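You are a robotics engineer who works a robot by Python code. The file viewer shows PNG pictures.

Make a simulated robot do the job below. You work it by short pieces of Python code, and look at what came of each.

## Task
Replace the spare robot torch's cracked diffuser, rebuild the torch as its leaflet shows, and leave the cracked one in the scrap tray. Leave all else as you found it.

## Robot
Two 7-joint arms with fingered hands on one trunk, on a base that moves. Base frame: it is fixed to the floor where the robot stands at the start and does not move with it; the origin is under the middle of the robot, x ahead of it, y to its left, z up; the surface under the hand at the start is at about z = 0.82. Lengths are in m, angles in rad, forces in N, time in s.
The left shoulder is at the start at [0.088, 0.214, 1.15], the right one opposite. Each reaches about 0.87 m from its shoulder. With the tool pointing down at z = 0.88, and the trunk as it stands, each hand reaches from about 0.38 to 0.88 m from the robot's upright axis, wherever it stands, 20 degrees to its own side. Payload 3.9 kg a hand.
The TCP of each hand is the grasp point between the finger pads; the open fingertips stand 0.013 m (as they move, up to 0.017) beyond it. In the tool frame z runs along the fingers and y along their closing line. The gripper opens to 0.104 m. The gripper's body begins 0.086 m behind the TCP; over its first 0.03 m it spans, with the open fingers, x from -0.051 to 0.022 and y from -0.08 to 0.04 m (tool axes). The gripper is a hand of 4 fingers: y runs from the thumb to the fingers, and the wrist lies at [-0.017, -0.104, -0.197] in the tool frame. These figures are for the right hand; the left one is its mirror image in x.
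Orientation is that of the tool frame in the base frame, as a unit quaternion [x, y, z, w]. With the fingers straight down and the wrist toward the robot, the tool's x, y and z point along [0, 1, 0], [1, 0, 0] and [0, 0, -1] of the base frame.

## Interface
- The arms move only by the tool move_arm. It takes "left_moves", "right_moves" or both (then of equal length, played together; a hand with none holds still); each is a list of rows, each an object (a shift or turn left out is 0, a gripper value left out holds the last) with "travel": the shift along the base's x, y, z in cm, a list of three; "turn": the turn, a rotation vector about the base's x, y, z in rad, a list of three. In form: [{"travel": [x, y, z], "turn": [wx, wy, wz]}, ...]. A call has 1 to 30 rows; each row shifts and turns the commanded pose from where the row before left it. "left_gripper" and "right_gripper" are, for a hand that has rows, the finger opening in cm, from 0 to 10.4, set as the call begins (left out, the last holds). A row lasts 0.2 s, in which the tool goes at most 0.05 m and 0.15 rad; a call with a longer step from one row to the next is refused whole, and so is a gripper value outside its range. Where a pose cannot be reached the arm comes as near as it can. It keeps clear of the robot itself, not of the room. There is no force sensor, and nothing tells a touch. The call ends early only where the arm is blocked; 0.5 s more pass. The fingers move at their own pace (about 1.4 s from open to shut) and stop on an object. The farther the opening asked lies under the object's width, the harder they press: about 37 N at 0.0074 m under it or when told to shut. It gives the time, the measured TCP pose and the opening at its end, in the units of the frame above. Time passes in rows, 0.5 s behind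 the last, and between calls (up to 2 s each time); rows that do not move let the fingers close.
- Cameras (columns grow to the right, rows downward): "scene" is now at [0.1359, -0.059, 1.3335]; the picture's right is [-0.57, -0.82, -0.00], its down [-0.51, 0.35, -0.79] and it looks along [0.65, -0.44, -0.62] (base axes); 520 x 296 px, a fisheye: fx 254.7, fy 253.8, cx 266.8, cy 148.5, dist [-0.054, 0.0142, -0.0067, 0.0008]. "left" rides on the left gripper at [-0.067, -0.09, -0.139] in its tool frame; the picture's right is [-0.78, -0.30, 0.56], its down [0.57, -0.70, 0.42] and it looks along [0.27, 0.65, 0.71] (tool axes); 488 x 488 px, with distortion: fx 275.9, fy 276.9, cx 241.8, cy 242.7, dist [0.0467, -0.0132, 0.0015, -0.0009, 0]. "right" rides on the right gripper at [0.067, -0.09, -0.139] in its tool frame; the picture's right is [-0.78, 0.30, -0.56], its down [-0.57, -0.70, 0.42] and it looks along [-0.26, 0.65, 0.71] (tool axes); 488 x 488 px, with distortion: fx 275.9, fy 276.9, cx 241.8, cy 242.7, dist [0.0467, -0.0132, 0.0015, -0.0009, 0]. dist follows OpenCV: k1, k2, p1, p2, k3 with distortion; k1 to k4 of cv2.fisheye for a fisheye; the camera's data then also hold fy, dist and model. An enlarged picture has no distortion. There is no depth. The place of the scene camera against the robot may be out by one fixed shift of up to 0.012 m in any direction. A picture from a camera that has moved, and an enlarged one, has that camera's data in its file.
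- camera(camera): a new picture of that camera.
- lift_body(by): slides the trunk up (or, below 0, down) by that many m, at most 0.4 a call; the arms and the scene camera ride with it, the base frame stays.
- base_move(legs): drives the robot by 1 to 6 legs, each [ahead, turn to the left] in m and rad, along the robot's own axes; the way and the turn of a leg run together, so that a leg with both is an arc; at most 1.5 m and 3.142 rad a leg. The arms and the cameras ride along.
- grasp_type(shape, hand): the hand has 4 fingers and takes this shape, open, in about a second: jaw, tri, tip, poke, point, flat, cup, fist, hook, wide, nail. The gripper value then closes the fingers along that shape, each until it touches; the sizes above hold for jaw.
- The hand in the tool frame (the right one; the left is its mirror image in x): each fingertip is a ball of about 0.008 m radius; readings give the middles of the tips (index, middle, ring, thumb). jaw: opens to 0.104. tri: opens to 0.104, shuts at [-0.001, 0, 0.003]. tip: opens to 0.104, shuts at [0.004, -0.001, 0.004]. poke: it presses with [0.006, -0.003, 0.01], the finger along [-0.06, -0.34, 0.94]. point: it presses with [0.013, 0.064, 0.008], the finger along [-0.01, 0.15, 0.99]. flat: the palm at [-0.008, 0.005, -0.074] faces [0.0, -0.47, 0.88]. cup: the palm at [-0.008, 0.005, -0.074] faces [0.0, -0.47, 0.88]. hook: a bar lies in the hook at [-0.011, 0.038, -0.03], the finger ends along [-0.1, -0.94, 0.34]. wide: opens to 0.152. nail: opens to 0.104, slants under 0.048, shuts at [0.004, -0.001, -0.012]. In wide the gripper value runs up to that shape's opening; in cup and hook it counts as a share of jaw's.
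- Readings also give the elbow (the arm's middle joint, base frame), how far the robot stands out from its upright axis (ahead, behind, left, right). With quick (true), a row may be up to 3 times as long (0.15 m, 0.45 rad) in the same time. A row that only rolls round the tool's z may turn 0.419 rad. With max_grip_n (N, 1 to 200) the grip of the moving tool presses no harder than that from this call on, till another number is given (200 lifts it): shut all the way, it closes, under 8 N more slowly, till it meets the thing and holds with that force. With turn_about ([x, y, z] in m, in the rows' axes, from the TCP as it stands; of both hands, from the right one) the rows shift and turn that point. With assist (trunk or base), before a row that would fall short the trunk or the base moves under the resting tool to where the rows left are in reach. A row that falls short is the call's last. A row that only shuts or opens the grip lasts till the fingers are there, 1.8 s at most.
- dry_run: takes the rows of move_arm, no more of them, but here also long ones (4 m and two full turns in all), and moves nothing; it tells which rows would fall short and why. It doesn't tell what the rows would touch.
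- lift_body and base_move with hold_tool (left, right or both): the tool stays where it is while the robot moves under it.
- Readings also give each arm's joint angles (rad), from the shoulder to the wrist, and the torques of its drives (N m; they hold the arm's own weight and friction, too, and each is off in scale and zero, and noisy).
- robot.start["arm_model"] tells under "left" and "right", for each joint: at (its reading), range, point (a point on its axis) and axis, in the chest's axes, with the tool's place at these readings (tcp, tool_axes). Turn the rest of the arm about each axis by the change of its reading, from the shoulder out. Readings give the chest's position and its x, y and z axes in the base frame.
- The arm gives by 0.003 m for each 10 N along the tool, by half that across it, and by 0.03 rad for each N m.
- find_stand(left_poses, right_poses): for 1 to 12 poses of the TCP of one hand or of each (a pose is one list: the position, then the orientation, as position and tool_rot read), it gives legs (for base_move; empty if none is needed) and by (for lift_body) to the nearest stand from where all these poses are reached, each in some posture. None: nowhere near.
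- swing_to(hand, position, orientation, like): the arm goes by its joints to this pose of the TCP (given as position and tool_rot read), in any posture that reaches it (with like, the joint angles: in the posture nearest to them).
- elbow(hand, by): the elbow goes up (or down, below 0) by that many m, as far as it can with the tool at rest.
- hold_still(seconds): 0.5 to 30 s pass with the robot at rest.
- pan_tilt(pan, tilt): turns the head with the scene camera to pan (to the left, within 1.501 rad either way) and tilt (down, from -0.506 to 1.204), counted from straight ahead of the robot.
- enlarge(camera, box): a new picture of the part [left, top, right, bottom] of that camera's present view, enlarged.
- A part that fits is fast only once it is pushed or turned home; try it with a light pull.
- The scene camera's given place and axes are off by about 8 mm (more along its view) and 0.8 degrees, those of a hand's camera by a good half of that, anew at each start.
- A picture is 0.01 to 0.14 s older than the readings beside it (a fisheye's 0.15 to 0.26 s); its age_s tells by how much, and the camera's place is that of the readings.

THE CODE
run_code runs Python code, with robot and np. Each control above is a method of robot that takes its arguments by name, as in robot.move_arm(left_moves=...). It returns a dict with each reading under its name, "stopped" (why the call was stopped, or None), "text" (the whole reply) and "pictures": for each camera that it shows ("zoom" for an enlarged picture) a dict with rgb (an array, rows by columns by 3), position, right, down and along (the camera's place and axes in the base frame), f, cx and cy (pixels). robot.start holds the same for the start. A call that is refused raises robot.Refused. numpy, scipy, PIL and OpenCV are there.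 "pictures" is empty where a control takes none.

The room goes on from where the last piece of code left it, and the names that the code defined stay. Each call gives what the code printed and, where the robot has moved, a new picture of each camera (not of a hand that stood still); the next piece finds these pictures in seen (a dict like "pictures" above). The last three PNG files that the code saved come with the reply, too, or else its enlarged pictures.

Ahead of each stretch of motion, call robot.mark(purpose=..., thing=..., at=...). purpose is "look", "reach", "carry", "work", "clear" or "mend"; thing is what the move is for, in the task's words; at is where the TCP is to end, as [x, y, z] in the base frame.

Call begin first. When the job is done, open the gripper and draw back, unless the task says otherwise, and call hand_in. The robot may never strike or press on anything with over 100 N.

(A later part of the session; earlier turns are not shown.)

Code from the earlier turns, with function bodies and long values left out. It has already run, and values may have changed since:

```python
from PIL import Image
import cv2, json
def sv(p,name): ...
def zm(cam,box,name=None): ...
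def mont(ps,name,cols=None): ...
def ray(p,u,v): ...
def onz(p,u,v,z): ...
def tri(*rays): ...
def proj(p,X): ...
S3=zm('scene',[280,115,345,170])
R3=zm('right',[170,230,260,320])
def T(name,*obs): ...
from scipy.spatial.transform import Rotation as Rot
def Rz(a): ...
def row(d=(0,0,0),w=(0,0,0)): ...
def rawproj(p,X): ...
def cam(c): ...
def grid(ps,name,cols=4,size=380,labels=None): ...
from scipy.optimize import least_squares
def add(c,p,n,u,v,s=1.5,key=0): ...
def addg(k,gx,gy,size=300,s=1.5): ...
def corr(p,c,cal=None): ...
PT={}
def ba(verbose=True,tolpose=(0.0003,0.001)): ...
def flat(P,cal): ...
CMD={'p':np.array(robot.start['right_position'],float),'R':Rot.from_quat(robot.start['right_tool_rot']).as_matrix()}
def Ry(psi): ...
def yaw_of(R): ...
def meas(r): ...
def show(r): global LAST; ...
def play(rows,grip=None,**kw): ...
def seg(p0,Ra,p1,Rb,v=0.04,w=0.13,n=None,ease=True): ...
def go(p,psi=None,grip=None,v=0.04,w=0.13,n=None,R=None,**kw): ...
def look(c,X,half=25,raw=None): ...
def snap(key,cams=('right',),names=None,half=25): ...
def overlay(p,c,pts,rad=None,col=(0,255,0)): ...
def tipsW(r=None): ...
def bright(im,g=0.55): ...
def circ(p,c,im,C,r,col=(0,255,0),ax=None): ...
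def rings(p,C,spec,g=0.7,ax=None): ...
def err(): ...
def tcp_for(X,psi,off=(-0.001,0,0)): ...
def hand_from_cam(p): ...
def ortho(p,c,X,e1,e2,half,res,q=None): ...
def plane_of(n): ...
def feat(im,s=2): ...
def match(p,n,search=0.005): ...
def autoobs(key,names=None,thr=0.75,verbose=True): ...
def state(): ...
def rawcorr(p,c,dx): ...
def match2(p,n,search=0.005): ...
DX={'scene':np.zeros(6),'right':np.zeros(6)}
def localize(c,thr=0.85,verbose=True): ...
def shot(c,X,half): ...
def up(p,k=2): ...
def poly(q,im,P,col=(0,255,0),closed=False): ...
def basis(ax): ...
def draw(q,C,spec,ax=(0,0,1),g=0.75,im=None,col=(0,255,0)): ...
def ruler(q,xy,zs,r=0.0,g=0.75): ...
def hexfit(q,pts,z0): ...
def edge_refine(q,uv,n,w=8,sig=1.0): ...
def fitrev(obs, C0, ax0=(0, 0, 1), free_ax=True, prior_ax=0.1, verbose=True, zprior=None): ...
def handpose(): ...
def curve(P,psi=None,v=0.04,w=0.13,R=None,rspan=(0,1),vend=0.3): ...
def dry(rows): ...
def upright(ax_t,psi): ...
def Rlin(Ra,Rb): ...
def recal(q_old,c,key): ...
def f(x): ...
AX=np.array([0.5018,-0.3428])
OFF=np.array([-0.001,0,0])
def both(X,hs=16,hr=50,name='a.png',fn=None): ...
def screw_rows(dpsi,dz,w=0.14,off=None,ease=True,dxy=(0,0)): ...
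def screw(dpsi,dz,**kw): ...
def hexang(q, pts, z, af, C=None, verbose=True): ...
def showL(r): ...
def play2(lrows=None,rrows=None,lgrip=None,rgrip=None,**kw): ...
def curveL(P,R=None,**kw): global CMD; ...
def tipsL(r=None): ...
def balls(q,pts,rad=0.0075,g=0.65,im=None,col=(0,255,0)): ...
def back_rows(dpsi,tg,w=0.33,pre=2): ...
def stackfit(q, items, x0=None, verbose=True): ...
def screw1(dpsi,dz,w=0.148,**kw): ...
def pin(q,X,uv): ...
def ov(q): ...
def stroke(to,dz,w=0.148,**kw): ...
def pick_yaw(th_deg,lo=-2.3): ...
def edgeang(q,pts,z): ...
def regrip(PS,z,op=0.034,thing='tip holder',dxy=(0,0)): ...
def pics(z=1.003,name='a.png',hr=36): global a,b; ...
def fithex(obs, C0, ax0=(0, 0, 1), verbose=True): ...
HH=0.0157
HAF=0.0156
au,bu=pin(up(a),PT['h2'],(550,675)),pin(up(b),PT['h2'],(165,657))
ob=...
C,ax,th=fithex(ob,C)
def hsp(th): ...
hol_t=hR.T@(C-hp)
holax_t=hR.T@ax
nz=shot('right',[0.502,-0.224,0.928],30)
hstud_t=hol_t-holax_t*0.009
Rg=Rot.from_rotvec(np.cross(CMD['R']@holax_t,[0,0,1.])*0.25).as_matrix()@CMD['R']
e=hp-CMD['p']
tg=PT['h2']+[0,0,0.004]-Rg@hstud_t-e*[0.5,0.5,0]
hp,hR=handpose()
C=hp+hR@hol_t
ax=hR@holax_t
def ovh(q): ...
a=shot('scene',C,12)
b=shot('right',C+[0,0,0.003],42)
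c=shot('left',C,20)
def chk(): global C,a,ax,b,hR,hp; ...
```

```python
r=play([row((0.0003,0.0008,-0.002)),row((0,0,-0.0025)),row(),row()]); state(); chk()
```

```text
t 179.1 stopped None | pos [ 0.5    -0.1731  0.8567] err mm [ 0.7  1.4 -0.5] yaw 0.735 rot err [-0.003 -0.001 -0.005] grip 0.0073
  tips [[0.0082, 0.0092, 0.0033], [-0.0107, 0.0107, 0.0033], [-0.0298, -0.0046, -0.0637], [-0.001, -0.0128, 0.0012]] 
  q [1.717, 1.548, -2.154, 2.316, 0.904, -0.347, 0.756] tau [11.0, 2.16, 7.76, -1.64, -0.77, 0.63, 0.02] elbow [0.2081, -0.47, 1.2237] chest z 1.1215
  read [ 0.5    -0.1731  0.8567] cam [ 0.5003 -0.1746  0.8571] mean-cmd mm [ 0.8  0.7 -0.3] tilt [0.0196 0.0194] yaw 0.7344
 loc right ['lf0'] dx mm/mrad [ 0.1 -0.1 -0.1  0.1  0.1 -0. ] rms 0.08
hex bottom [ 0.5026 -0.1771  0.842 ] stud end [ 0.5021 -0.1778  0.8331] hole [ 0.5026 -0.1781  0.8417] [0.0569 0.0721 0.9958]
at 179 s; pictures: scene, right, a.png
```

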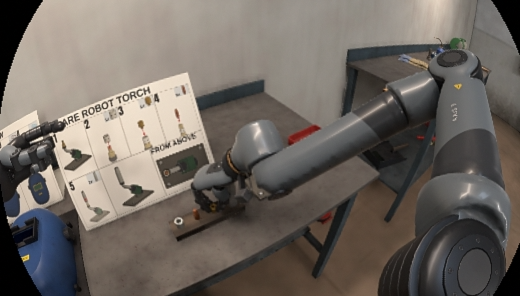

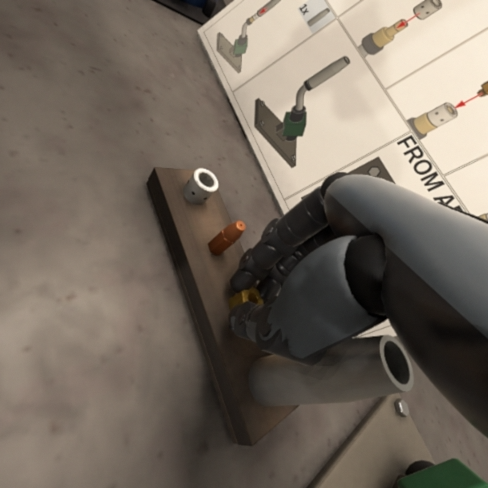

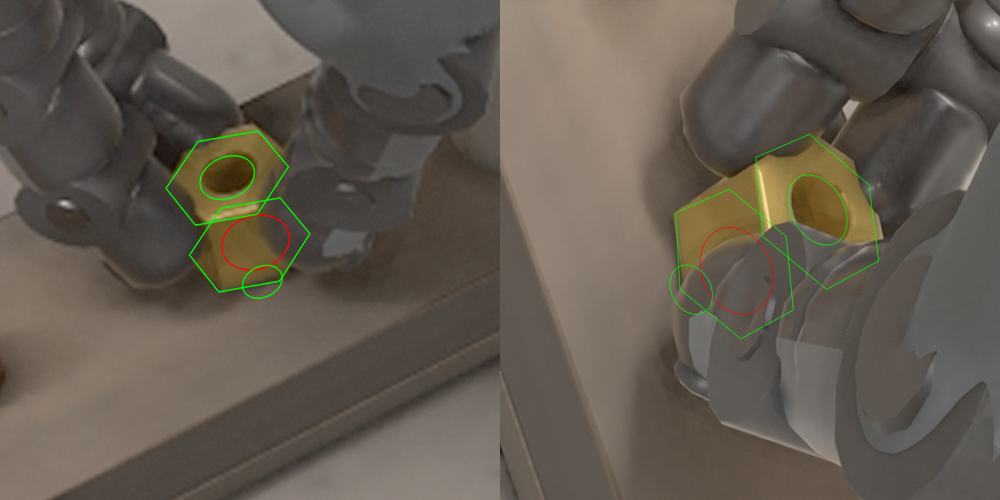

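```python
robot.mark(purpose='clear',thing='tip holder',at=list(CMD['p']+[0,0,0.08]))
r=play([row()],grip=0.032)
a=shot('scene',C,12); b=shot('right',C+[0,0,0.006],42); HA,HB_=a,b
Image.fromarray(np.hstack([bright(up(a)['rgb'],0.6)[270:770,270:770],bright(b['rgb'],0.6)[:,:].repeat(1,0) if False else cv2.resize(bright(up(b)['rgb'],0.6),(500,500),interpolation=cv2.INTER_AREA)])).save('b.png')
PS=0.9; tg=tcp_for([*AX,1.015],PS,OFF); p=CMD['p']
rows=curve([p+[0,0,0.08],p+[0,0,0.15],[p[0],p[1]-0.04,1.06],[tg[0],tg[1]+0.02,1.06],tg],PS,rspan=(0.4,0.97)); print(len(rows))
Pw=np.cumsum([np.array(x['travel'])/100 for x in rows],0)+p; print(Pw)
robot.mark(purpose='reach',thing='cracked diffuser',at=list(tg))
r=play(rows+[row(),row()],grip=0.038); CMD['psi']=PS; state()
SKIP={'peg','bc1','bc2','h1','h2'}
localize('scene'); localize('right'); hp,hR=handpose(); print(hp-tg)
pics(0.988,hr=30)
for nm,(s_,r_) in dict(c1=((222,338),(92,245)),c2=((434,223),(373,405)),c3=((270,128),(433,208)),c4=((68,222),(186,46))).items():
    print(nm,tri(ray(corr(S3,'scene'),*s_),ray(corr(R3,'right'),*r_)))
```

```text
t 180.5 stopped None | pos [ 0.5    -0.1731  0.8568] err mm [ 0.7  1.4 -0.4] yaw 0.735 rot err [-0.004 -0.002 -0.005] grip 0.033
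  tips [[0.0089, 0.0246, 0.0048], [-0.0112, 0.024, 0.0036], [-0.03, -0.0079, -0.0549], [0.0, -0.0254, 0.0014]] 
  q [1.717, 1.548, -2.154, 2.316, 0.904, -0.347, 0.756] tau [11.54, 2.86, 7.23, -0.39, -0.64, 0.52, 0.04] elbow [0.2081, -0.47, 1.2237] chest z 1.1216
12
[[ 0.4993 -0.1745  0.8706]
 [ 0.4993 -0.1746  0.8923]
 [ 0.4993 -0.1748  0.9208]
 [ 0.4993 -0.1757  0.9543]
 [ 0.4993 -0.1795  0.991 ]
 [ 0.4994 -0.1937  1.0265]
 [ 0.4996 -0.2249  1.0482]
 [ 0.5001 -0.2609  1.0555]
 [ 0.5006 -0.2943  1.0531]
 [ 0.5009 -0.3202  1.0419]
 [ 0.501  -0.3356  1.0266]
 [ 0.501  -0.3422  1.015 ]]
t 183.4 stopped None | pos [ 0.5028 -0.3423  1.0149] err mm [ 1.8 -0.1 -0.1] yaw 0.892 rot err [ 0.003 -0.003 -0.008] grip 0.0378
  tips [[0.0086, 0.0271, 0.0044], [-0.0113, 0.0274, 0.0043], [-0.03, -0.0069, -0.0539], [-0.0004, -0.0271, 0.0022]] 
  q [1.958, 1.929, -1.862, 2.03, 2.208, -0.979, -0.586] tau [9.73, -0.82, 9.08, -2.86, -0.42, 0.49, -0.01] elbow [0.1051, -0.4889, 1.2297] chest z 1.1214
  read [ 0.5028 -0.3423  1.0149] cam [ 0.5022 -0.3427  1.0136] mean-cmd mm [ 1.5 -0.3 -0.8] tilt [0.0009 0.0017] yaw 0.8920
 loc scene ['lf0', 'lf2', 'lf3', 'lf4', 'boltA', 'boltB', 'boltC'] dx mm/mrad [ 0.  -0.  -0.1  0.   0.  -0. ] rms 0.12
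 loc right ['boltA', 'lf0', 'lf2', 'lf3', 'lf4', 'bc3', 'bc4'] dx mm/mrad [ 1.  -0.2  0.2  0.3  1.2  0.1] rms 0.42
[ 0.0022 -0.0006 -0.0008]
c1 (array([ 0.5406, -0.506 ,  0.8471]), [0.0013398965438315377, 0.0013398965438315316])
c2 (array([ 0.5463, -0.6264,  0.8517]), [5.413057808455666e-05, 5.413057808461092e-05])
c3 (array([ 0.6405, -0.622 ,  0.8489]), [1.3463897180366618e-05, 1.3463897180535347e-05])
c4 (array([ 0.6307, -0.4992,  0.852 ]), [0.00010735313283200471, 0.00010735313283194893])
at 183 s; pictures: scene, right, b.png, a.png
```

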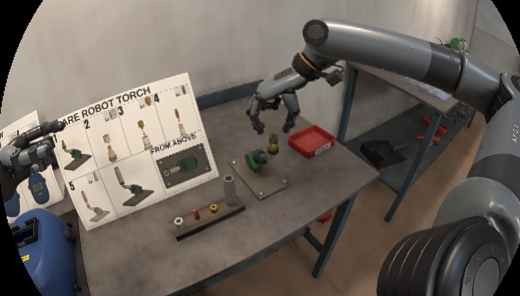

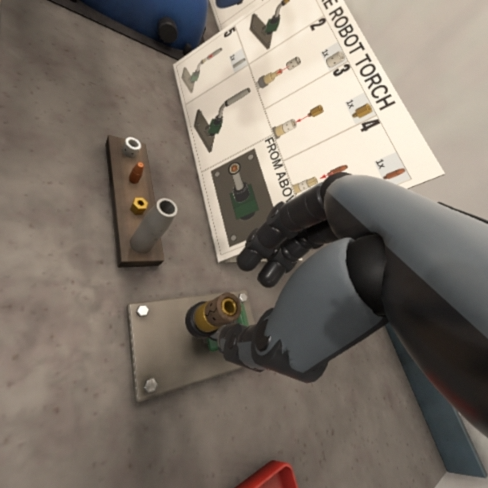

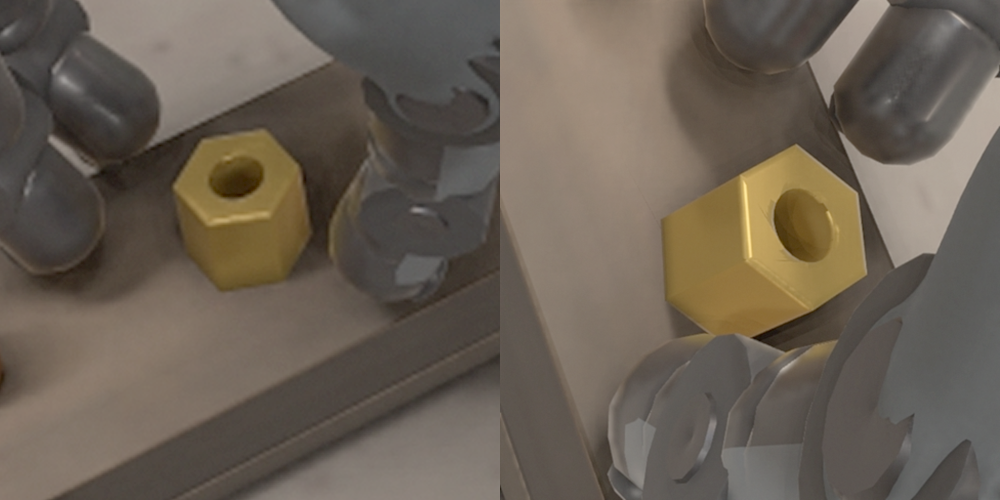

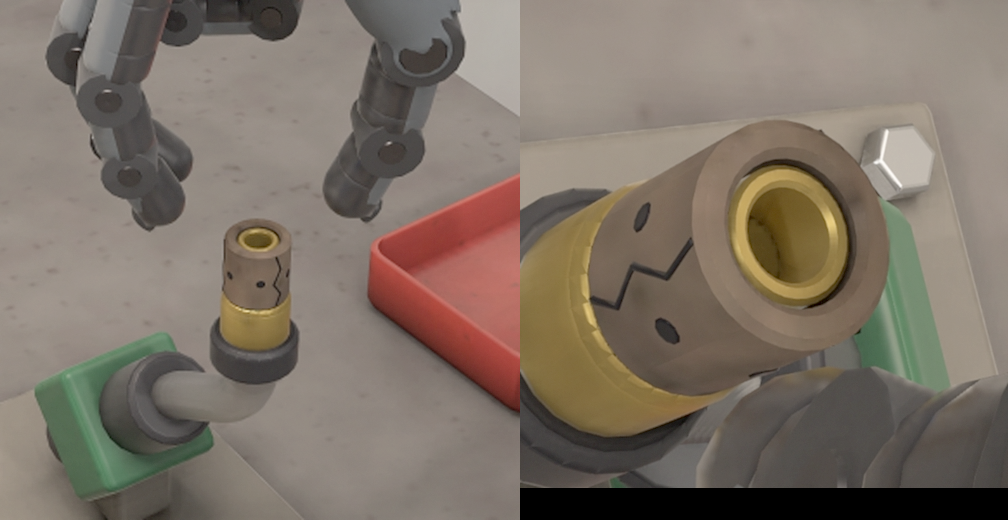

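```python
SPG,e=tri(ray(a,258,238),ray(b,269,237)); print('spigot top',SPG,e,onz(b,269,237,0.9949))
k=976/500; hb=up(HB_); 
d,e=tri(ray(up(HA),270+236,270+176),ray(hb,(804-500)*k,225*k)); print('holder bore',d,e,onz(hb,(804-500)*k,225*k,0.8576))
HOL_TH=edgeang(hb,[((u-500)*k,v*k) for u,v in ((797,144),(858,194),(866,273),(811,309),(747,261),(742,177))],0.8576)
tg=tcp_for([*AX,0.990],PS,OFF)
robot.mark(purpose='reach',thing='cracked diffuser',at=list(tg))
r=play(seg(CMD['p'],CMD['R'],tg+[-0.0012,0.0003,0],Ry(PS),v=0.012)+[row()],grip=0.036); state()
r=play([row()],grip=0,max_grip_n=10); state(); pics(0.988,'c.png')
robot.mark(purpose='carry',thing='cracked diffuser',at=list(CMD['p']+[0,0,0.028]))
r=play([row((0,0,d)) for d in (0.003,0.005,0.006,0.007,0.007)]+[row()]); state(); pics(1.0)
```

```text
spigot top [ 0.5016 -0.3431  0.9946] [0.0002473656535171566, 0.00024736565351702943] [ 0.5011 -0.3433  0.9949]
holder bore [ 0.5019 -0.177   0.8589] [5.635528399781837e-05, 5.6355283997978134e-05] [ 0.503  -0.1769  0.8576]
 edges [7.2 7.1 7.9 9.  6.7] len [9.2 9.  9.3 8.9 9.1] mean 7.6
t 184.4 stopped None | pos [ 0.5019 -0.3445  0.9886] err mm [ 2.1 -2.6 -1.4] yaw 0.892 rot err [ 0.001 -0.003 -0.008] grip 0.036
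  tips [[0.0095, 0.0266, 0.0041], [-0.0112, 0.0259, 0.0036], [-0.03, -0.0069, -0.0539], [-0.0002, -0.0264, 0.0035]] 
  q [1.913, 1.923, -1.883, 2.047, 2.194, -0.918, -0.607] tau [9.82, -1.29, 8.26, -2.84, -0.41, 0.64, 0.02] elbow [0.1081, -0.4918, 1.229] chest z 1.1214
  read [ 0.5019 -0.3445  0.9886] cam [ 0.5015 -0.3438  0.9883] mean-cmd mm [ 1.9 -2.3 -1.5] tilt [0.001  0.0006] yaw 0.8903
t 185.9 stopped None | pos [ 0.5018 -0.3444  0.9888] err mm [ 2.  -2.5 -1.2] yaw 0.892 rot err [ 0.001 -0.003 -0.008] grip 0.0125
  tips [[0.0079, 0.0127, 0.0047], [-0.0108, 0.0095, 0.0043], [-0.0298, -0.0074, -0.0551], [-0.0001, -0.0169, 0.0025]] 
  q [1.913, 1.925, -1.883, 2.049, 2.194, -0.918, -0.607] tau [8.95, -0.28, 8.8, -3.07, -0.38, 0.25, -0.09] elbow [0.1081, -0.4918, 1.229] chest z 1.1214
  read [ 0.5018 -0.3444  0.9888] cam [ 0.5014 -0.3437  0.9886] mean-cmd mm [ 1.8 -2.2 -1.3] tilt [0.001  0.0006] yaw 0.8904
t 187.3 stopped None | pos [ 0.5014 -0.3435  1.0177] err mm [ 1.6 -1.6 -0.3] yaw 0.892 rot err [ 0.003 -0.003 -0.008] grip 0.0126
  tips [[0.0079, 0.0127, 0.0047], [-0.0113, 0.01, 0.003], [-0.0304, -0.0058, -0.0642], [-0.0005, -0.0162, 0.0021]] 
  q [1.939, 1.936, -1.833, 2.037, 2.208, -0.988, -0.578] tau [9.89, -1.3, 8.79, -3.34, -0.32, 0.46, 0.01] elbow [0.1001, -0.4927, 1.2318] chest z 1.1214
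  read [ 0.5014 -0.3435  1.0177] cam [ 0.5012 -0.3436  1.0187] mean-cmd mm [ 1.5 -1.7  0.2] tilt [0.002  0.0017] yaw 0.8913
at 187 s; pictures: scene, right, c.png, a.png
```

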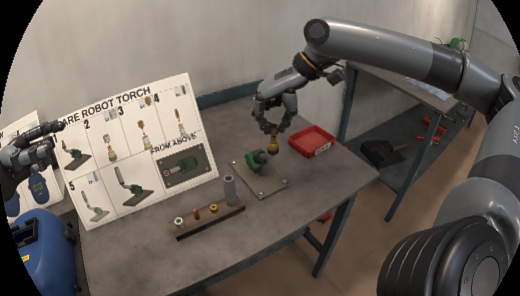

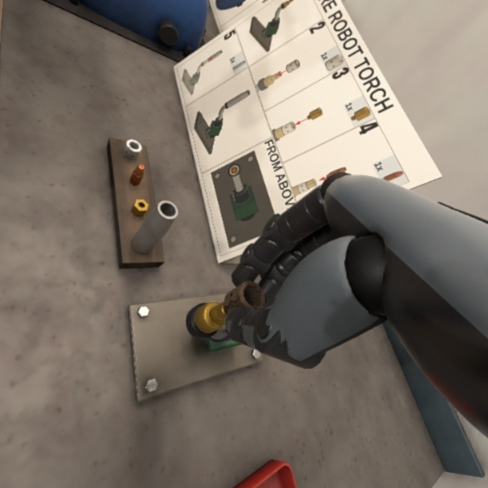

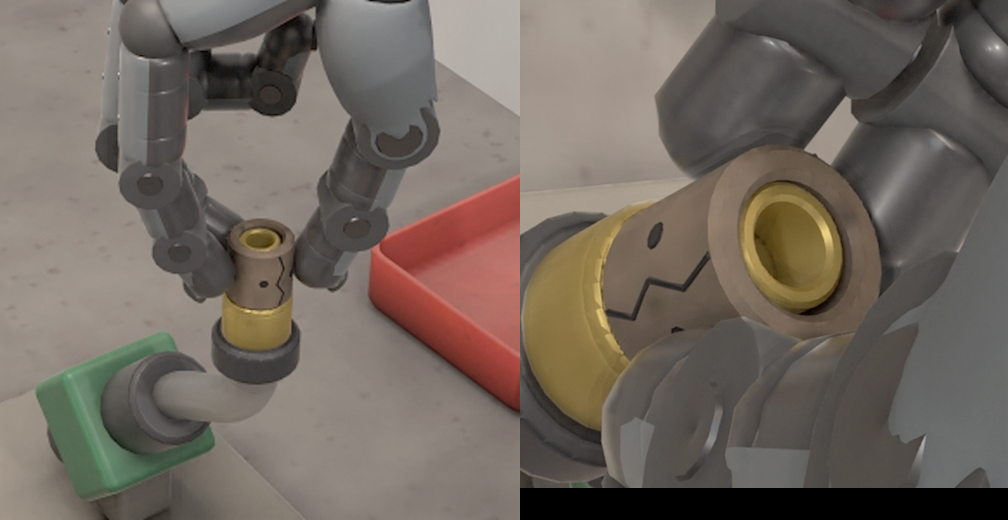

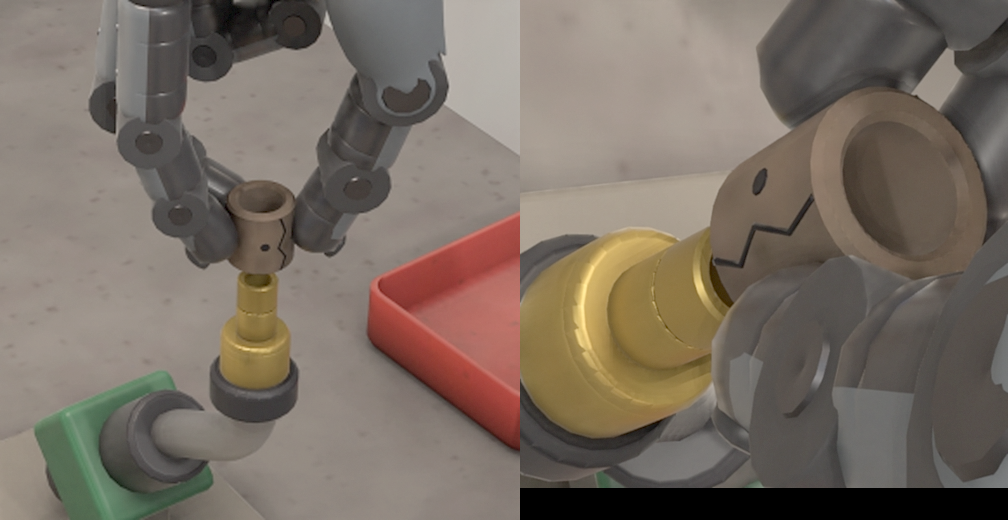

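```python
PS=0.8; TR=np.array([0.590,-0.563]); tg=np.array([*TR,0.853]); p=CMD['p']
rows=curve([p+[0.005,-0.04,0.018],[TR[0]-0.01,TR[1]+0.03,1.01],[*TR,0.93],tg],PS); print(len(rows)); dry(rows)
robot.mark(purpose='carry',thing='cracked diffuser',at=list(tg))
r=play(rows+[row(),row()]); CMD['psi']=PS; state()
localize('scene'); localize('right'); hp,hR=handpose()
a=shot('scene',[*TR,0.84],30); b=shot('right',[*TR,0.83],130); TA,TB=a,b
mont([bright(q['rgb'],0.7) for q in (a,b)],'a.png')
```

```text
12
dry: every row is in reach
right fingertips at the last pose, as now bent (base frame): [[0.595, -0.548, 0.849], [0.606, -0.564, 0.85], [0.609, -0.588, 0.917], [0.58, -0.575, 0.851]]
t 190.4 stopped None | pos [ 0.5912 -0.5632  0.8561] err mm [ 1.2 -0.2  3.1] yaw 0.796 rot err [-0.003  0.003 -0.004] grip 0.0095
  tips [[0.0079, 0.0127, 0.0047], [-0.0107, 0.0099, 0.0042], [-0.0304, -0.0058, -0.0642], [0.0004, -0.0161, 0.0025]] 
  q [1.107, 1.332, -1.316, 0.771, 2.44, -1.176, -1.332] tau [15.8, 12.17, 5.07, -2.25, 0.08, 0.14, 0.02] elbow [0.2456, -0.4638, 1.1395] chest z 1.1295
  read [ 0.5912 -0.5632  0.8561] cam [ 0.591  -0.5637  0.8552] mean-cmd mm [ 1.1 -0.5  2.7] tilt [-0.0041 -0.0024] yaw 0.7973
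 loc scene ['lf0', 'lf2', 'lf3', 'lf4', 'boltA', 'boltB', 'boltC'] dx mm/mrad [ 0.4 -0.1 -0.2  0.   0.1  0.1] rms 0.28
 loc right [] dx mm/mrad [0. 0. 0. 0. 0. 0.] rms 0.0
at 190 s; pictures: scene, right, a.png
```

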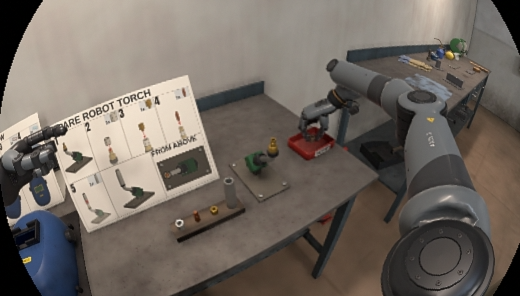

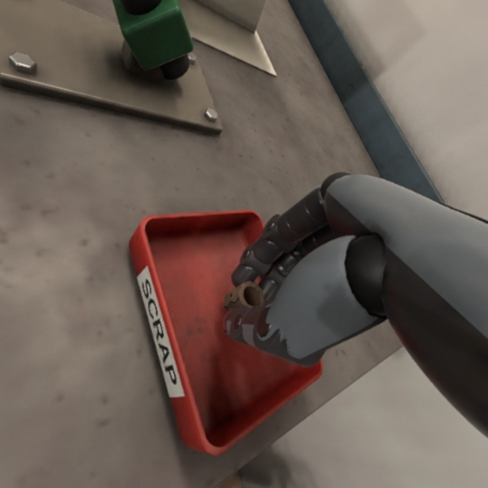

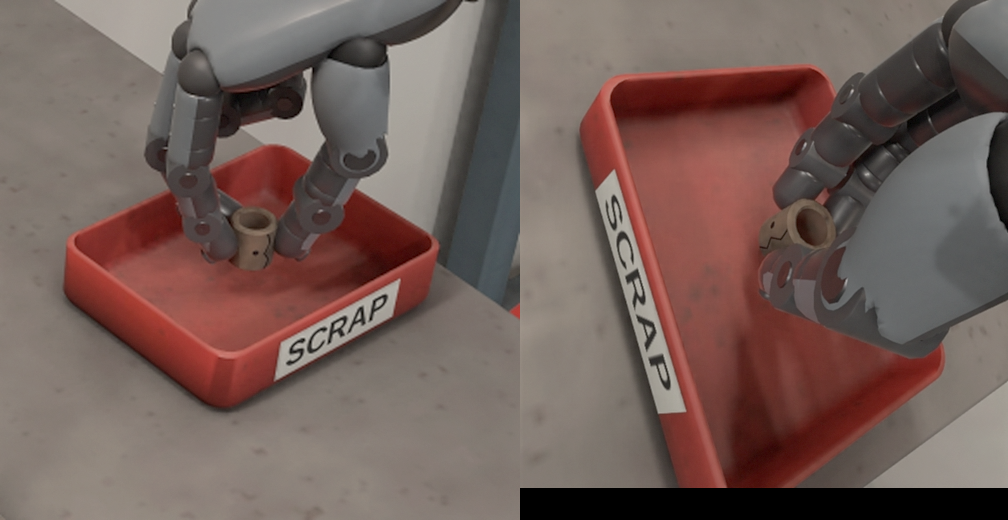

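```python
for s_,r_ in (((281,343),(94,169)),((276,381),(75,188)),((400,279),(166,411)),((395,320),(139,413))): print(tri(ray(a,*s_),ray(b,*r_)))
# lower outer edge on the front wall plane, from the scene ray
P1=tri(ray(a,276,381),ray(b,75,188))[0]; P2=tri(ray(a,395,320),ray(b,139,413))[0]
n=np.cross(P2-P1,[0,0,1.]); o,d=ray(a,300,375); print(o+d*((P1-o)@n)/(d@n))
```

```text
(array([ 0.5364, -0.5308,  0.847 ]), [0.00025758834350639575, 0.00025758834350644725])
(array([ 0.5357, -0.5304,  0.8284]), [0.00015232866710131665, 0.00015232866710125268])
(array([ 0.5403, -0.6007,  0.8467]), [0.00026642869555667154, 0.00026642869555683514])
(array([ 0.5399, -0.6013,  0.8258]), [0.0006812082260584493, 0.0006812082260585323])
[ 0.5366 -0.5453  0.8238]
at 190 s; pictures: none, as the robot has not moved
```

```python
robot.mark(purpose='carry',thing='cracked diffuser',at=[*TR,0.84])
r=play([row((0,0,-0.005)),row((0,0,-0.005)),row((0,0,-0.0035)),row(),row()]); state()
a=shot('scene',[*TR,0.835],12); b=shot('right',[*TR,0.835],60)
mont([bright(q['rgb'],0.7) for q in (a,b)],'a.png')
```

```text
t 191.6 stopped None | pos [ 0.5917 -0.564   0.8413] err mm [ 1.7 -1.   1.8] yaw 0.796 rot err [-0.003  0.003 -0.004] grip 0.0103
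  tips [[0.0079, 0.0127, 0.0047], [-0.0107, 0.0099, 0.0042], [-0.0304, -0.0058, -0.0642], [0.0004, -0.0161, 0.0025]] 
  q [1.082, 1.302, -1.304, 0.738, 2.44, -1.171, -1.353] tau [15.16, 11.7, 5.2, -2.35, 0.09, 0.06, 0.0] elbow [0.2536, -0.4594, 1.1345] chest z 1.1295
  read [ 0.5917 -0.564   0.8413] cam [ 0.5914 -0.5635  0.8428] mean-cmd mm [ 1.6 -0.8  2.6] tilt [-0.0041 -0.0028] yaw 0.7967
at 192 s; pictures: scene, right, a.png
```

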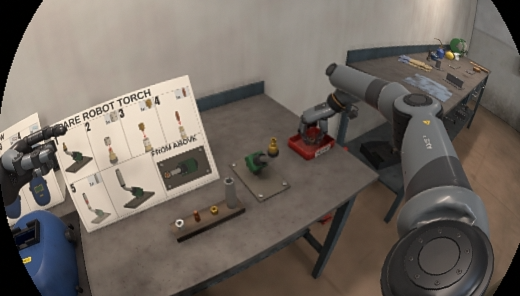

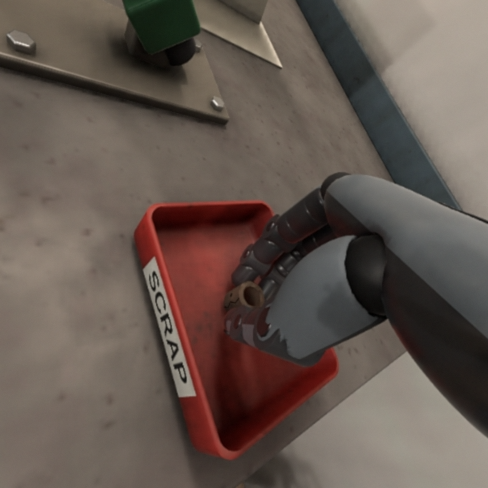

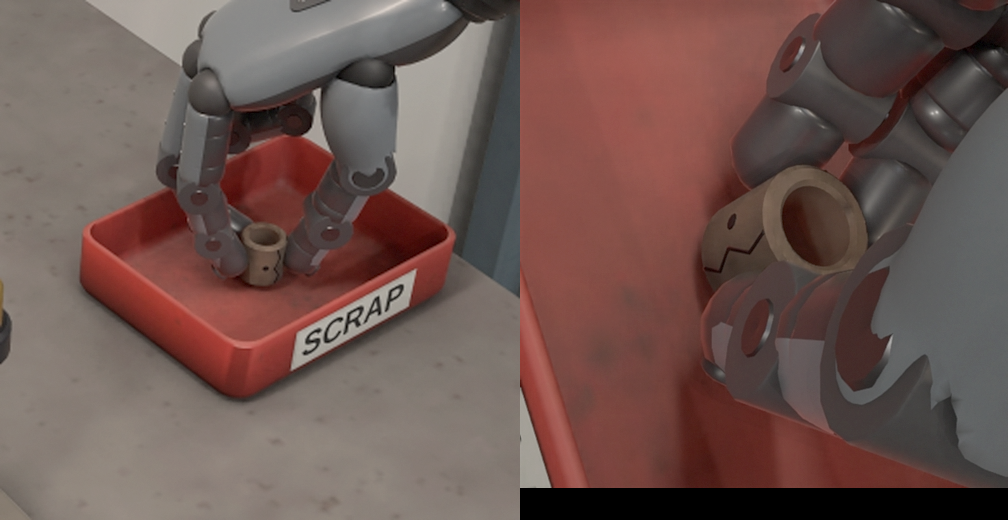

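```python
r=play([row((0,0,-0.0015)),row()])
robot.mark(purpose='clear',thing='cracked diffuser',at=list(CMD['p']+[0,0,0.06]))
r=play([row()],grip=0.036)
b=shot('right',[*TR,0.835],60); a=shot('scene',[*TR,0.835],12); mont([bright(q['rgb'],0.7) for q in (a,b)],'b.png')
PS=0.85; D=PT['dif'].copy(); tg=tcp_for([*D[:2],0.882],PS,OFF); p=CMD['p']
rows=curve([p+[0,0,0.09],[0.57,-0.52,1.04],[0.51,-0.36,1.07],[0.5,-0.17,1.05],[tg[0],tg[1],1.0],[tg[0],tg[1],0.94],tg],PS,v=0.045); print(len(rows)); dry(rows)
Pw=np.cumsum([np.array(x['travel'])/100 for x in rows],0)+p; print(Pw, max(np.linalg.norm(x['travel']) for x in rows))
```

```text
t 192.3 stopped None | pos [ 0.5908 -0.564   0.8397] err mm [ 0.8 -1.   1.7] yaw 0.796 rot err [-0.001  0.003 -0.004] grip 0.0112
  tips [[0.0079, 0.0127, 0.0047], [-0.0107, 0.0099, 0.0042], [-0.0304, -0.0058, -0.0642], [-0.0011, -0.016, 0.002]] 
  q [1.079, 1.297, -1.3, 0.728, 2.44, -1.173, -1.358] tau [15.64, 11.21, 5.55, -2.17, 0.17, 0.05, -0.02] elbow [0.2523, -0.4589, 1.1339] chest z 1.1295
t 193.7 stopped None | pos [ 0.5906 -0.564   0.8395] err mm [ 0.6 -1.   1.5] yaw 0.796 rot err [-0.001  0.003 -0.004] grip 0.0345
  tips [[0.0095, 0.0261, 0.0039], [-0.0106, 0.0259, 0.0042], [-0.0297, -0.0069, -0.0553], [0.0006, -0.0272, 0.0028]] 
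  q [1.079, 1.295, -1.299, 0.726, 2.44, -1.173, -1.36] tau [15.31, 11.77, 6.26, -2.67, 0.3, 0.19, -0.07] elbow [0.2521, -0.461, 1.1338] chest z 1.1295
23
dry: every row is in reach
right fingertips at the last pose, as now bent (base frame): [[0.514, -0.062, 0.878], [0.529, -0.076, 0.878], [0.521, -0.113, 0.937], [0.486, -0.108, 0.879]]
[[ 0.5899 -0.5629  0.8506]
 [ 0.5896 -0.5621  0.8687]
 [ 0.5887 -0.5601  0.8916]
 [ 0.5867 -0.5557  0.9185]
 [ 0.5832 -0.5477  0.9485]
 [ 0.5773 -0.534   0.9797]
 [ 0.5684 -0.5125  1.0089]
 [ 0.5566 -0.4828  1.0324]
 [ 0.5436 -0.4468  1.0483]
 [ 0.531  -0.4068  1.0574]
 [ 0.5204 -0.3647  1.0613]
 [ 0.5126 -0.3215  1.0617]
 [ 0.5074 -0.2782  1.0594]
 [ 0.5041 -0.2358  1.0545]
 [ 0.5023 -0.195   1.0467]
 [ 0.5014 -0.1569  1.0352]
 [ 0.5014 -0.1239  1.0177]
 [ 0.5019 -0.1007  0.9924]
 [ 0.5022 -0.0908  0.9629]
 [ 0.5022 -0.0882  0.9357]
 [ 0.5022 -0.0876  0.9127]
 [ 0.5022 -0.0875  0.8946]
 [ 0.5022 -0.0875  0.882 ]] 4.389750507920165
at 194 s; pictures: scene, right, b.png
```

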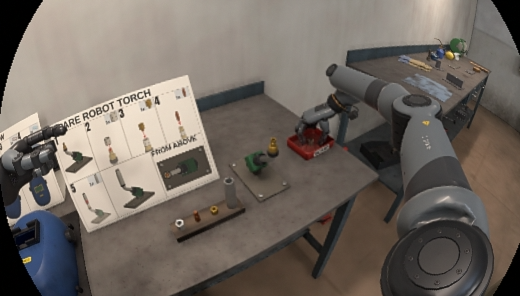

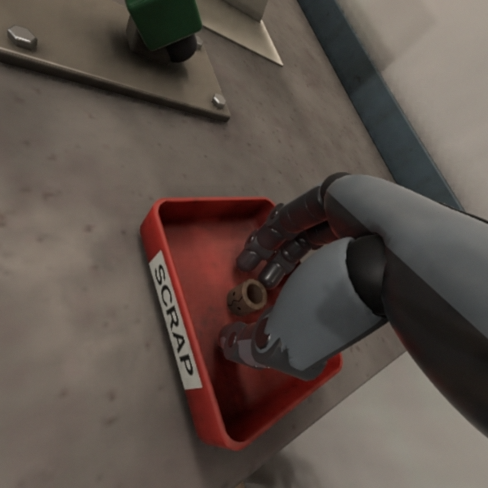

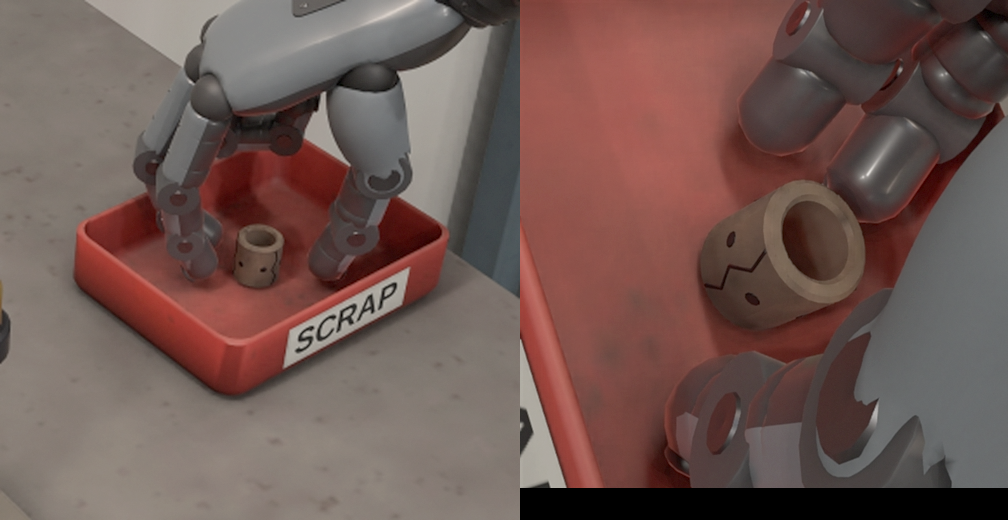

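```python
robot.mark(purpose='reach',thing='new diffuser',at=list(tg))
r=play(rows+[row(),row()],grip=0.036); CMD['psi']=PS; state()
localize('scene'); localize('right'); hp,hR=handpose(); print(hp-tg)
a=shot('scene',D,12); b=shot('right',D-[0,0,0.008],36)
dsp=[(0,0.010),(0,0.0068),(-0.019,0.010)]
mont([draw(q,D,dsp) for q in (a,b)],'a.png')
```

```text
t 198.8 stopped None | pos [ 0.5035 -0.0879  0.8817] err mm [ 1.3 -0.4 -0.3] yaw 0.845 rot err [ 0.    -0.004 -0.005] grip 0.0349
  tips [[0.0095, 0.0261, 0.0039], [-0.0106, 0.0259, 0.0042], [-0.0298, -0.0071, -0.054], [0.0006, -0.0272, 0.0028]] 
  q [1.253, 1.36, -1.443, 2.304, 1.1, -0.696, 0.583] tau [12.56, 5.42, 8.69, -0.36, -0.91, 0.72, 0.05] elbow [0.2489, -0.4607, 1.159] chest z 1.1215
  read [ 0.5035 -0.0879  0.8817] cam [ 0.5035 -0.0891  0.8816] mean-cmd mm [ 1.3 -1.  -0.4] tilt [0.0033 0.0007] yaw 0.8445
 loc scene ['lf0', 'boltA', 'boltB'] dx mm/mrad [-0.1  0.   0.1  0.  -0.  -0.1] rms 0.14
 loc right ['lf2', 'bc3'] dx mm/mrad [-0.   0.3  0.1 -0.  -0.1 -0.7] rms 0.26
[ 0.0013 -0.0018 -0.0006]
at 199 s; pictures: scene, right, a.png
```

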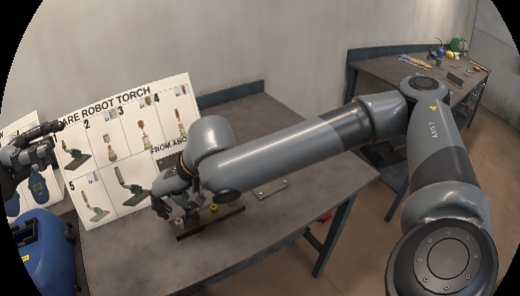

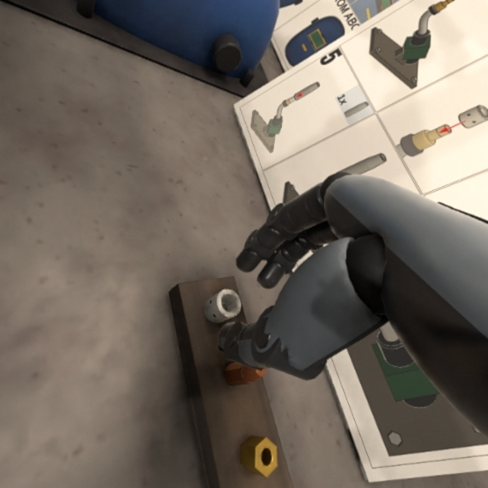

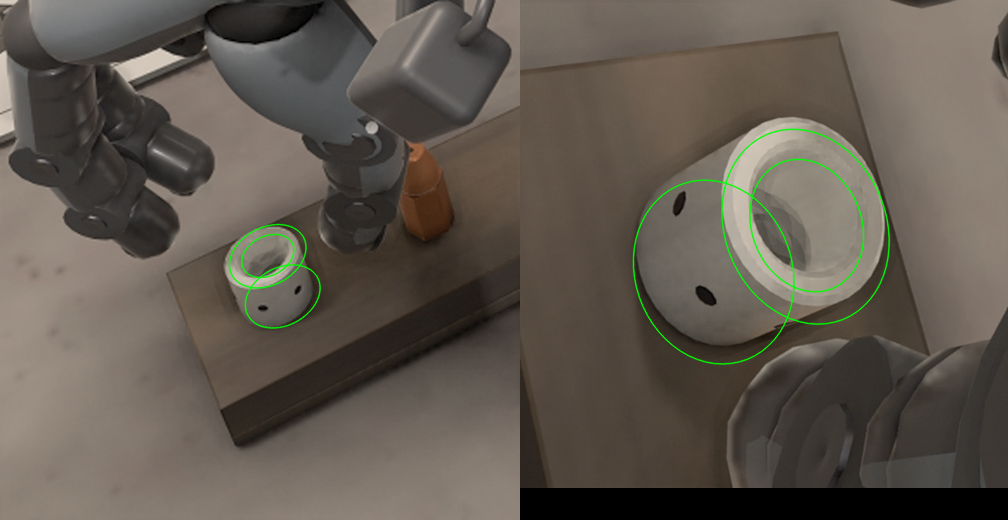

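```python
Dn=onz(b,804-520,211,0.861); print(Dn,tri(ray(a,265,257),ray(b,284,211)),onz(a,265,257,0.861))
for n in ('bc3','bc4'):
    p=look('scene',PT[n],12); q=rawcorr(p,'scene',DX['scene'])
print('board corner in scene',onz(a,167,273,0.8419),PT['bc3'],onz(a,221,410,0.8419),PT['bc4'],'right',onz(b,837-520,33,0.8419))
OFFD=np.array([-0.0012,-0.0005,0])
tg=tcp_for([*Dn[:2],0.8565],PS,OFFD); e=hp-CMD['p']
robot.mark(purpose='reach',thing='new diffuser',at=list(tg))
r=play(seg(CMD['p'],CMD['R'],tg-e*[0.6,0.6,0],Ry(PS),v=0.012)+[row(),row()],grip=0.034); state()
localize('scene'); localize('right'); hp,hR=handpose(); print(hp-tg)
a=shot('scene',Dn,12); b=shot('right',Dn-[0,0,0.005],45)
dsp=[(0,0.0097),(0,0.0066),(-0.019,0.0097)]
mont([draw(q,Dn,dsp) for q in (a,b)],'a.png')
```

```text
[ 0.503  -0.0868  0.861 ] (array([ 0.5009, -0.0873,  0.8637]), [0.00018091944496446922, 0.00018091944496477106]) [ 0.5028 -0.0874  0.861 ]
board corner in scene [ 0.5282 -0.0637  0.8419] [ 0.5281 -0.0639  0.842 ] [ 0.4781 -0.0634  0.8419] [ 0.4786 -0.0636  0.8419] right [ 0.5281 -0.0636  0.8419]
t 200.0 stopped None | pos [ 0.5035 -0.0858  0.8554] err mm [ 1.9 -1.3 -1.1] yaw 0.845 rot err [ 0.    -0.004 -0.005] grip 0.0337
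  tips [[0.0091, 0.0253, 0.0045], [-0.0106, 0.0249, 0.0043], [-0.0298, -0.0071, -0.054], [-0.0008, -0.026, 0.0038]] 
  q [1.21, 1.314, -1.485, 2.269, 0.993, -0.663, 0.627] tau [12.75, 5.08, 7.75, 0.53, -0.97, 0.68, 0.04] elbow [0.2582, -0.4556, 1.1463] chest z 1.124
  read [ 0.5035 -0.0858  0.8554] cam [ 0.5042 -0.0864  0.8563] mean-cmd mm [ 2.2 -1.5 -0.6] tilt [0.0036 0.0011] yaw 0.8447
 loc scene ['lf0', 'lf4'] dx mm/mrad [-0.  0. -0.  0. -0. -0.] rms 0.13
 loc right ['lf2'] dx mm/mrad [-0.1 -0.1  0.2  0.1 -0.1 -0. ] rms 0.12
[ 0.0019 -0.0005 -0.0003]
at 200 s; pictures: scene, right, a.png
```

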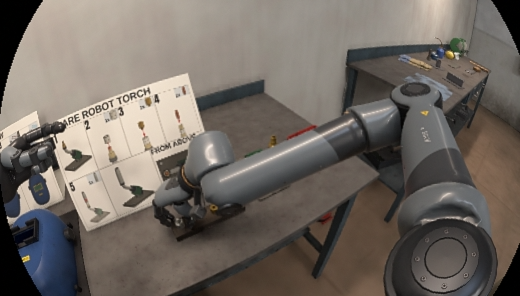

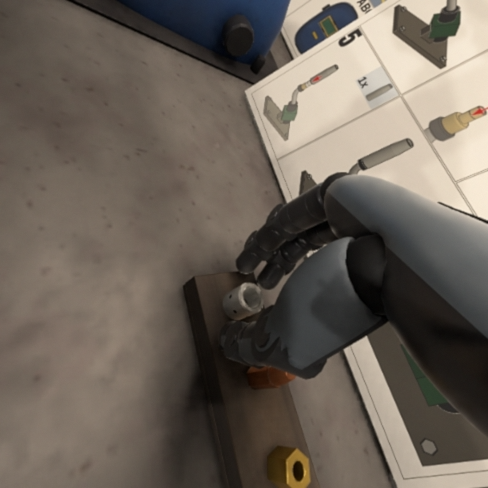

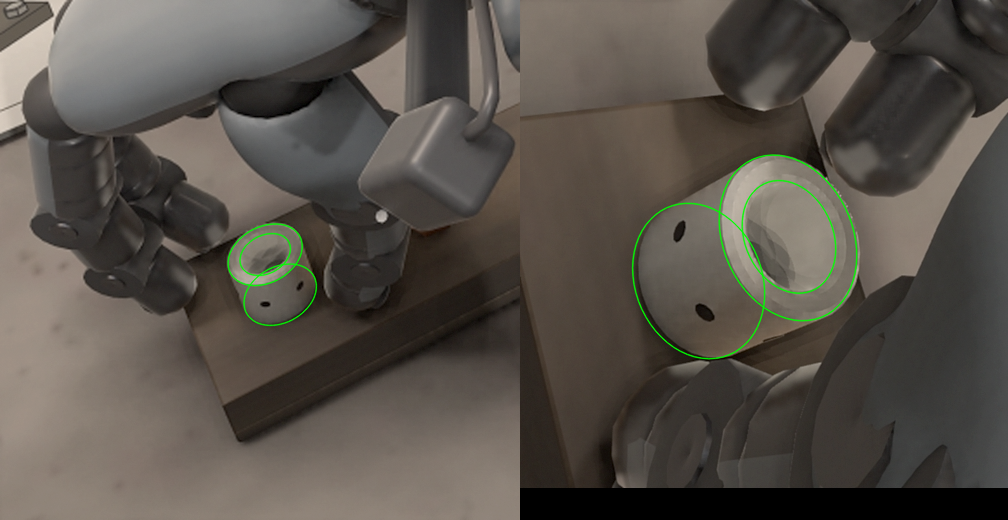

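```python
r=play([row((-0.0018,0.0004,0.0002)),row(),row()]); state()
r=play([row()],grip=0,max_grip_n=10); state()
b=shot('right',Dn-[0,0,0.005],45); a=shot('scene',Dn,12); mont([draw(q,Dn,dsp) for q in (a,b)],'b.png')
PS=0.9; tg=tcp_for([*AX,1.018],PS,OFFD); p=CMD['p']
rows=[row((0,0,0.004)),row((0,0,0.007))]
CMD['p']=p+[0,0,0.011]
rows+=curve([p+[0,0,0.08],[p[0],p[1]-0.01,1.0],[p[0],p[1]-0.10,1.055],[tg[0],tg[1]+0.02,1.065],tg],PS); CMD['p']=p; print(len(rows)); dry(rows)
Pw=np.cumsum([np.array(x['travel'])/100 for x in rows],0)+p; print(Pw)
```

```text
t 200.7 stopped None | pos [ 0.5019 -0.0862  0.8567] err mm [ 2.1 -2.1 -0. ] yaw 0.845 rot err [ 0.    -0.004 -0.005] grip 0.0337
  tips [[0.0091, 0.0253, 0.0045], [-0.0106, 0.0249, 0.0043], [-0.0298, -0.0071, -0.054], [-0.0008, -0.026, 0.0038]] 
  q [1.21, 1.314, -1.484, 2.272, 0.993, -0.665, 0.628] tau [12.93, 6.18, 7.89, 0.2, -0.86, 0.57, -0.08] elbow [0.2582, -0.4556, 1.1463] chest z 1.124
  read [ 0.5019 -0.0862  0.8567] cam [ 0.5029 -0.0869  0.8562] mean-cmd mm [ 2.6 -2.4 -0.2] tilt [ 0.0034 -0.0001] yaw 0.8442
t 202.0 stopped None | pos [ 0.502  -0.0862  0.8569] err mm [ 2.2 -2.1  0.2] yaw 0.845 rot err [ 0.    -0.004 -0.005] grip 0.0114
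  tips [[0.008, 0.013, 0.0035], [-0.0104, 0.0084, 0.0058], [-0.0298, -0.0071, -0.054], [0.0001, -0.0203, 0.0023]] 
  q [1.21, 1.314, -1.484, 2.272, 0.993, -0.665, 0.628] tau [13.21, 5.47, 7.89, -0.08, -0.79, 0.5, -0.03] elbow [0.2582, -0.4556, 1.1463] chest z 1.124
  read [ 0.502  -0.0862  0.8569] cam [ 0.5029 -0.0869  0.8565] mean-cmd mm [ 2.6 -2.4 -0. ] tilt [ 0.0035 -0.0001] yaw 0.8442
16
dry: every row is in reach
right fingertips at the last pose, as now bent (base frame): [[0.505, -0.327, 1.014], [0.517, -0.342, 1.013], [0.522, -0.366, 1.072], [0.49, -0.358, 1.015]]
[[ 0.4998 -0.0841  0.8607]
 [ 0.4998 -0.0841  0.8677]
 [ 0.4998 -0.0842  0.8803]
 [ 0.4998 -0.0846  0.9001]
 [ 0.4998 -0.0861  0.9259]
 [ 0.4998 -0.0907  0.9563]
 [ 0.4998 -0.1033  0.9882]
 [ 0.4998 -0.1278  1.0155]
 [ 0.4999 -0.1606  1.0345]
 [ 0.5001 -0.1966  1.0466]
 [ 0.5004 -0.2327  1.0539]
 [ 0.5007 -0.267   1.0562]
 [ 0.5009 -0.2975  1.0526]
 [ 0.5011 -0.3212  1.0425]
 [ 0.5012 -0.3355  1.0289]
 [ 0.5012 -0.3417  1.018 ]]
at 202 s; pictures: scene, right, b.png
```

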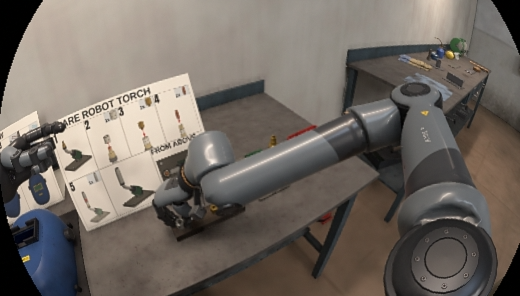

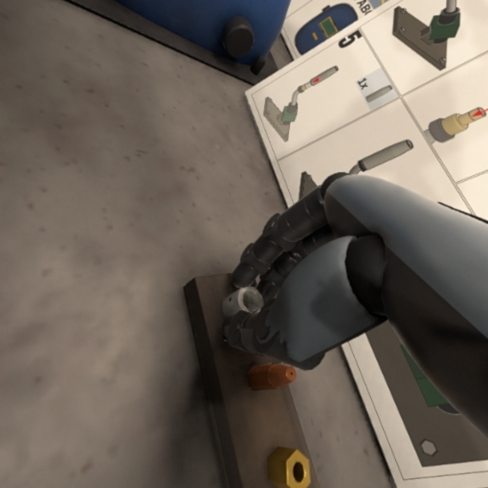

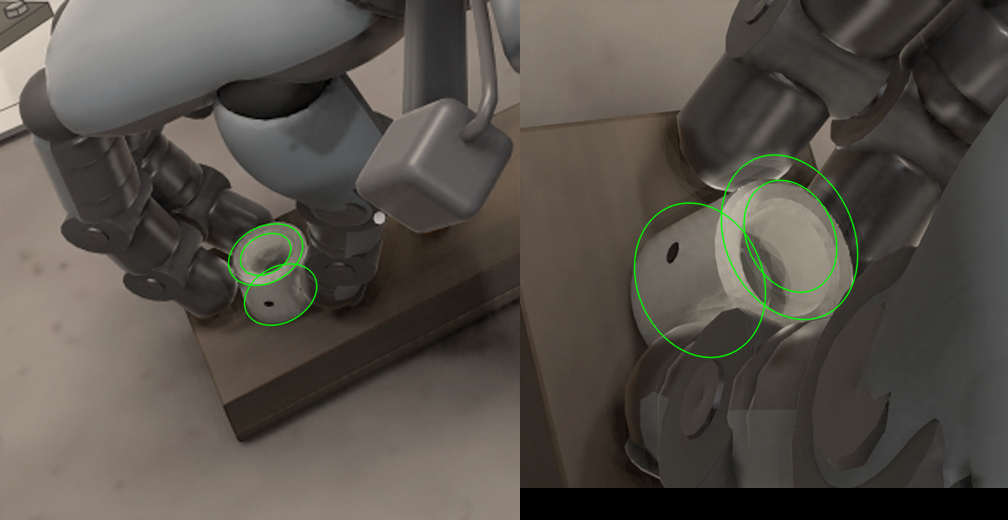

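```python
robot.mark(purpose='carry',thing='new diffuser',at=list(CMD['p']+[0,0,0.018]))
r=play([row(),row(),row((0,0,0.004)),row((0,0,0.007)),row((0,0,0.007))]); state()
b=shot('right',Dn+[0,0,0.01],45); a=shot('scene',Dn+[0,0,0.01],12); mont([bright(q['rgb'],0.7) for q in (a,b)],'a.png')
```

```text
t 203.5 stopped None | pos [ 0.4998 -0.0859  0.8748] err mm [-0.  -1.8  0.1] yaw 0.845 rot err [ 0.    -0.004 -0.005] grip 0.0102
  tips [[0.008, 0.0121, 0.0048], [-0.0111, 0.0113, 0.0034], [-0.0299, -0.0051, -0.0642], [0.0001, -0.017, 0.003]] 
  q [1.244, 1.342, -1.463, 2.3, 1.058, -0.688, 0.609] tau [12.44, 5.71, 8.37, -0.32, -0.92, 0.65, -0.03] elbow [0.2535, -0.4589, 1.1569] chest z 1.124
  read [ 0.4998 -0.0859  0.8748] cam [ 0.5017 -0.0861  0.877 ] mean-cmd mm [ 0.9 -1.8  1.2] tilt [0.003  0.0011] yaw 0.8446
at 203 s; pictures: scene, right, a.png
```

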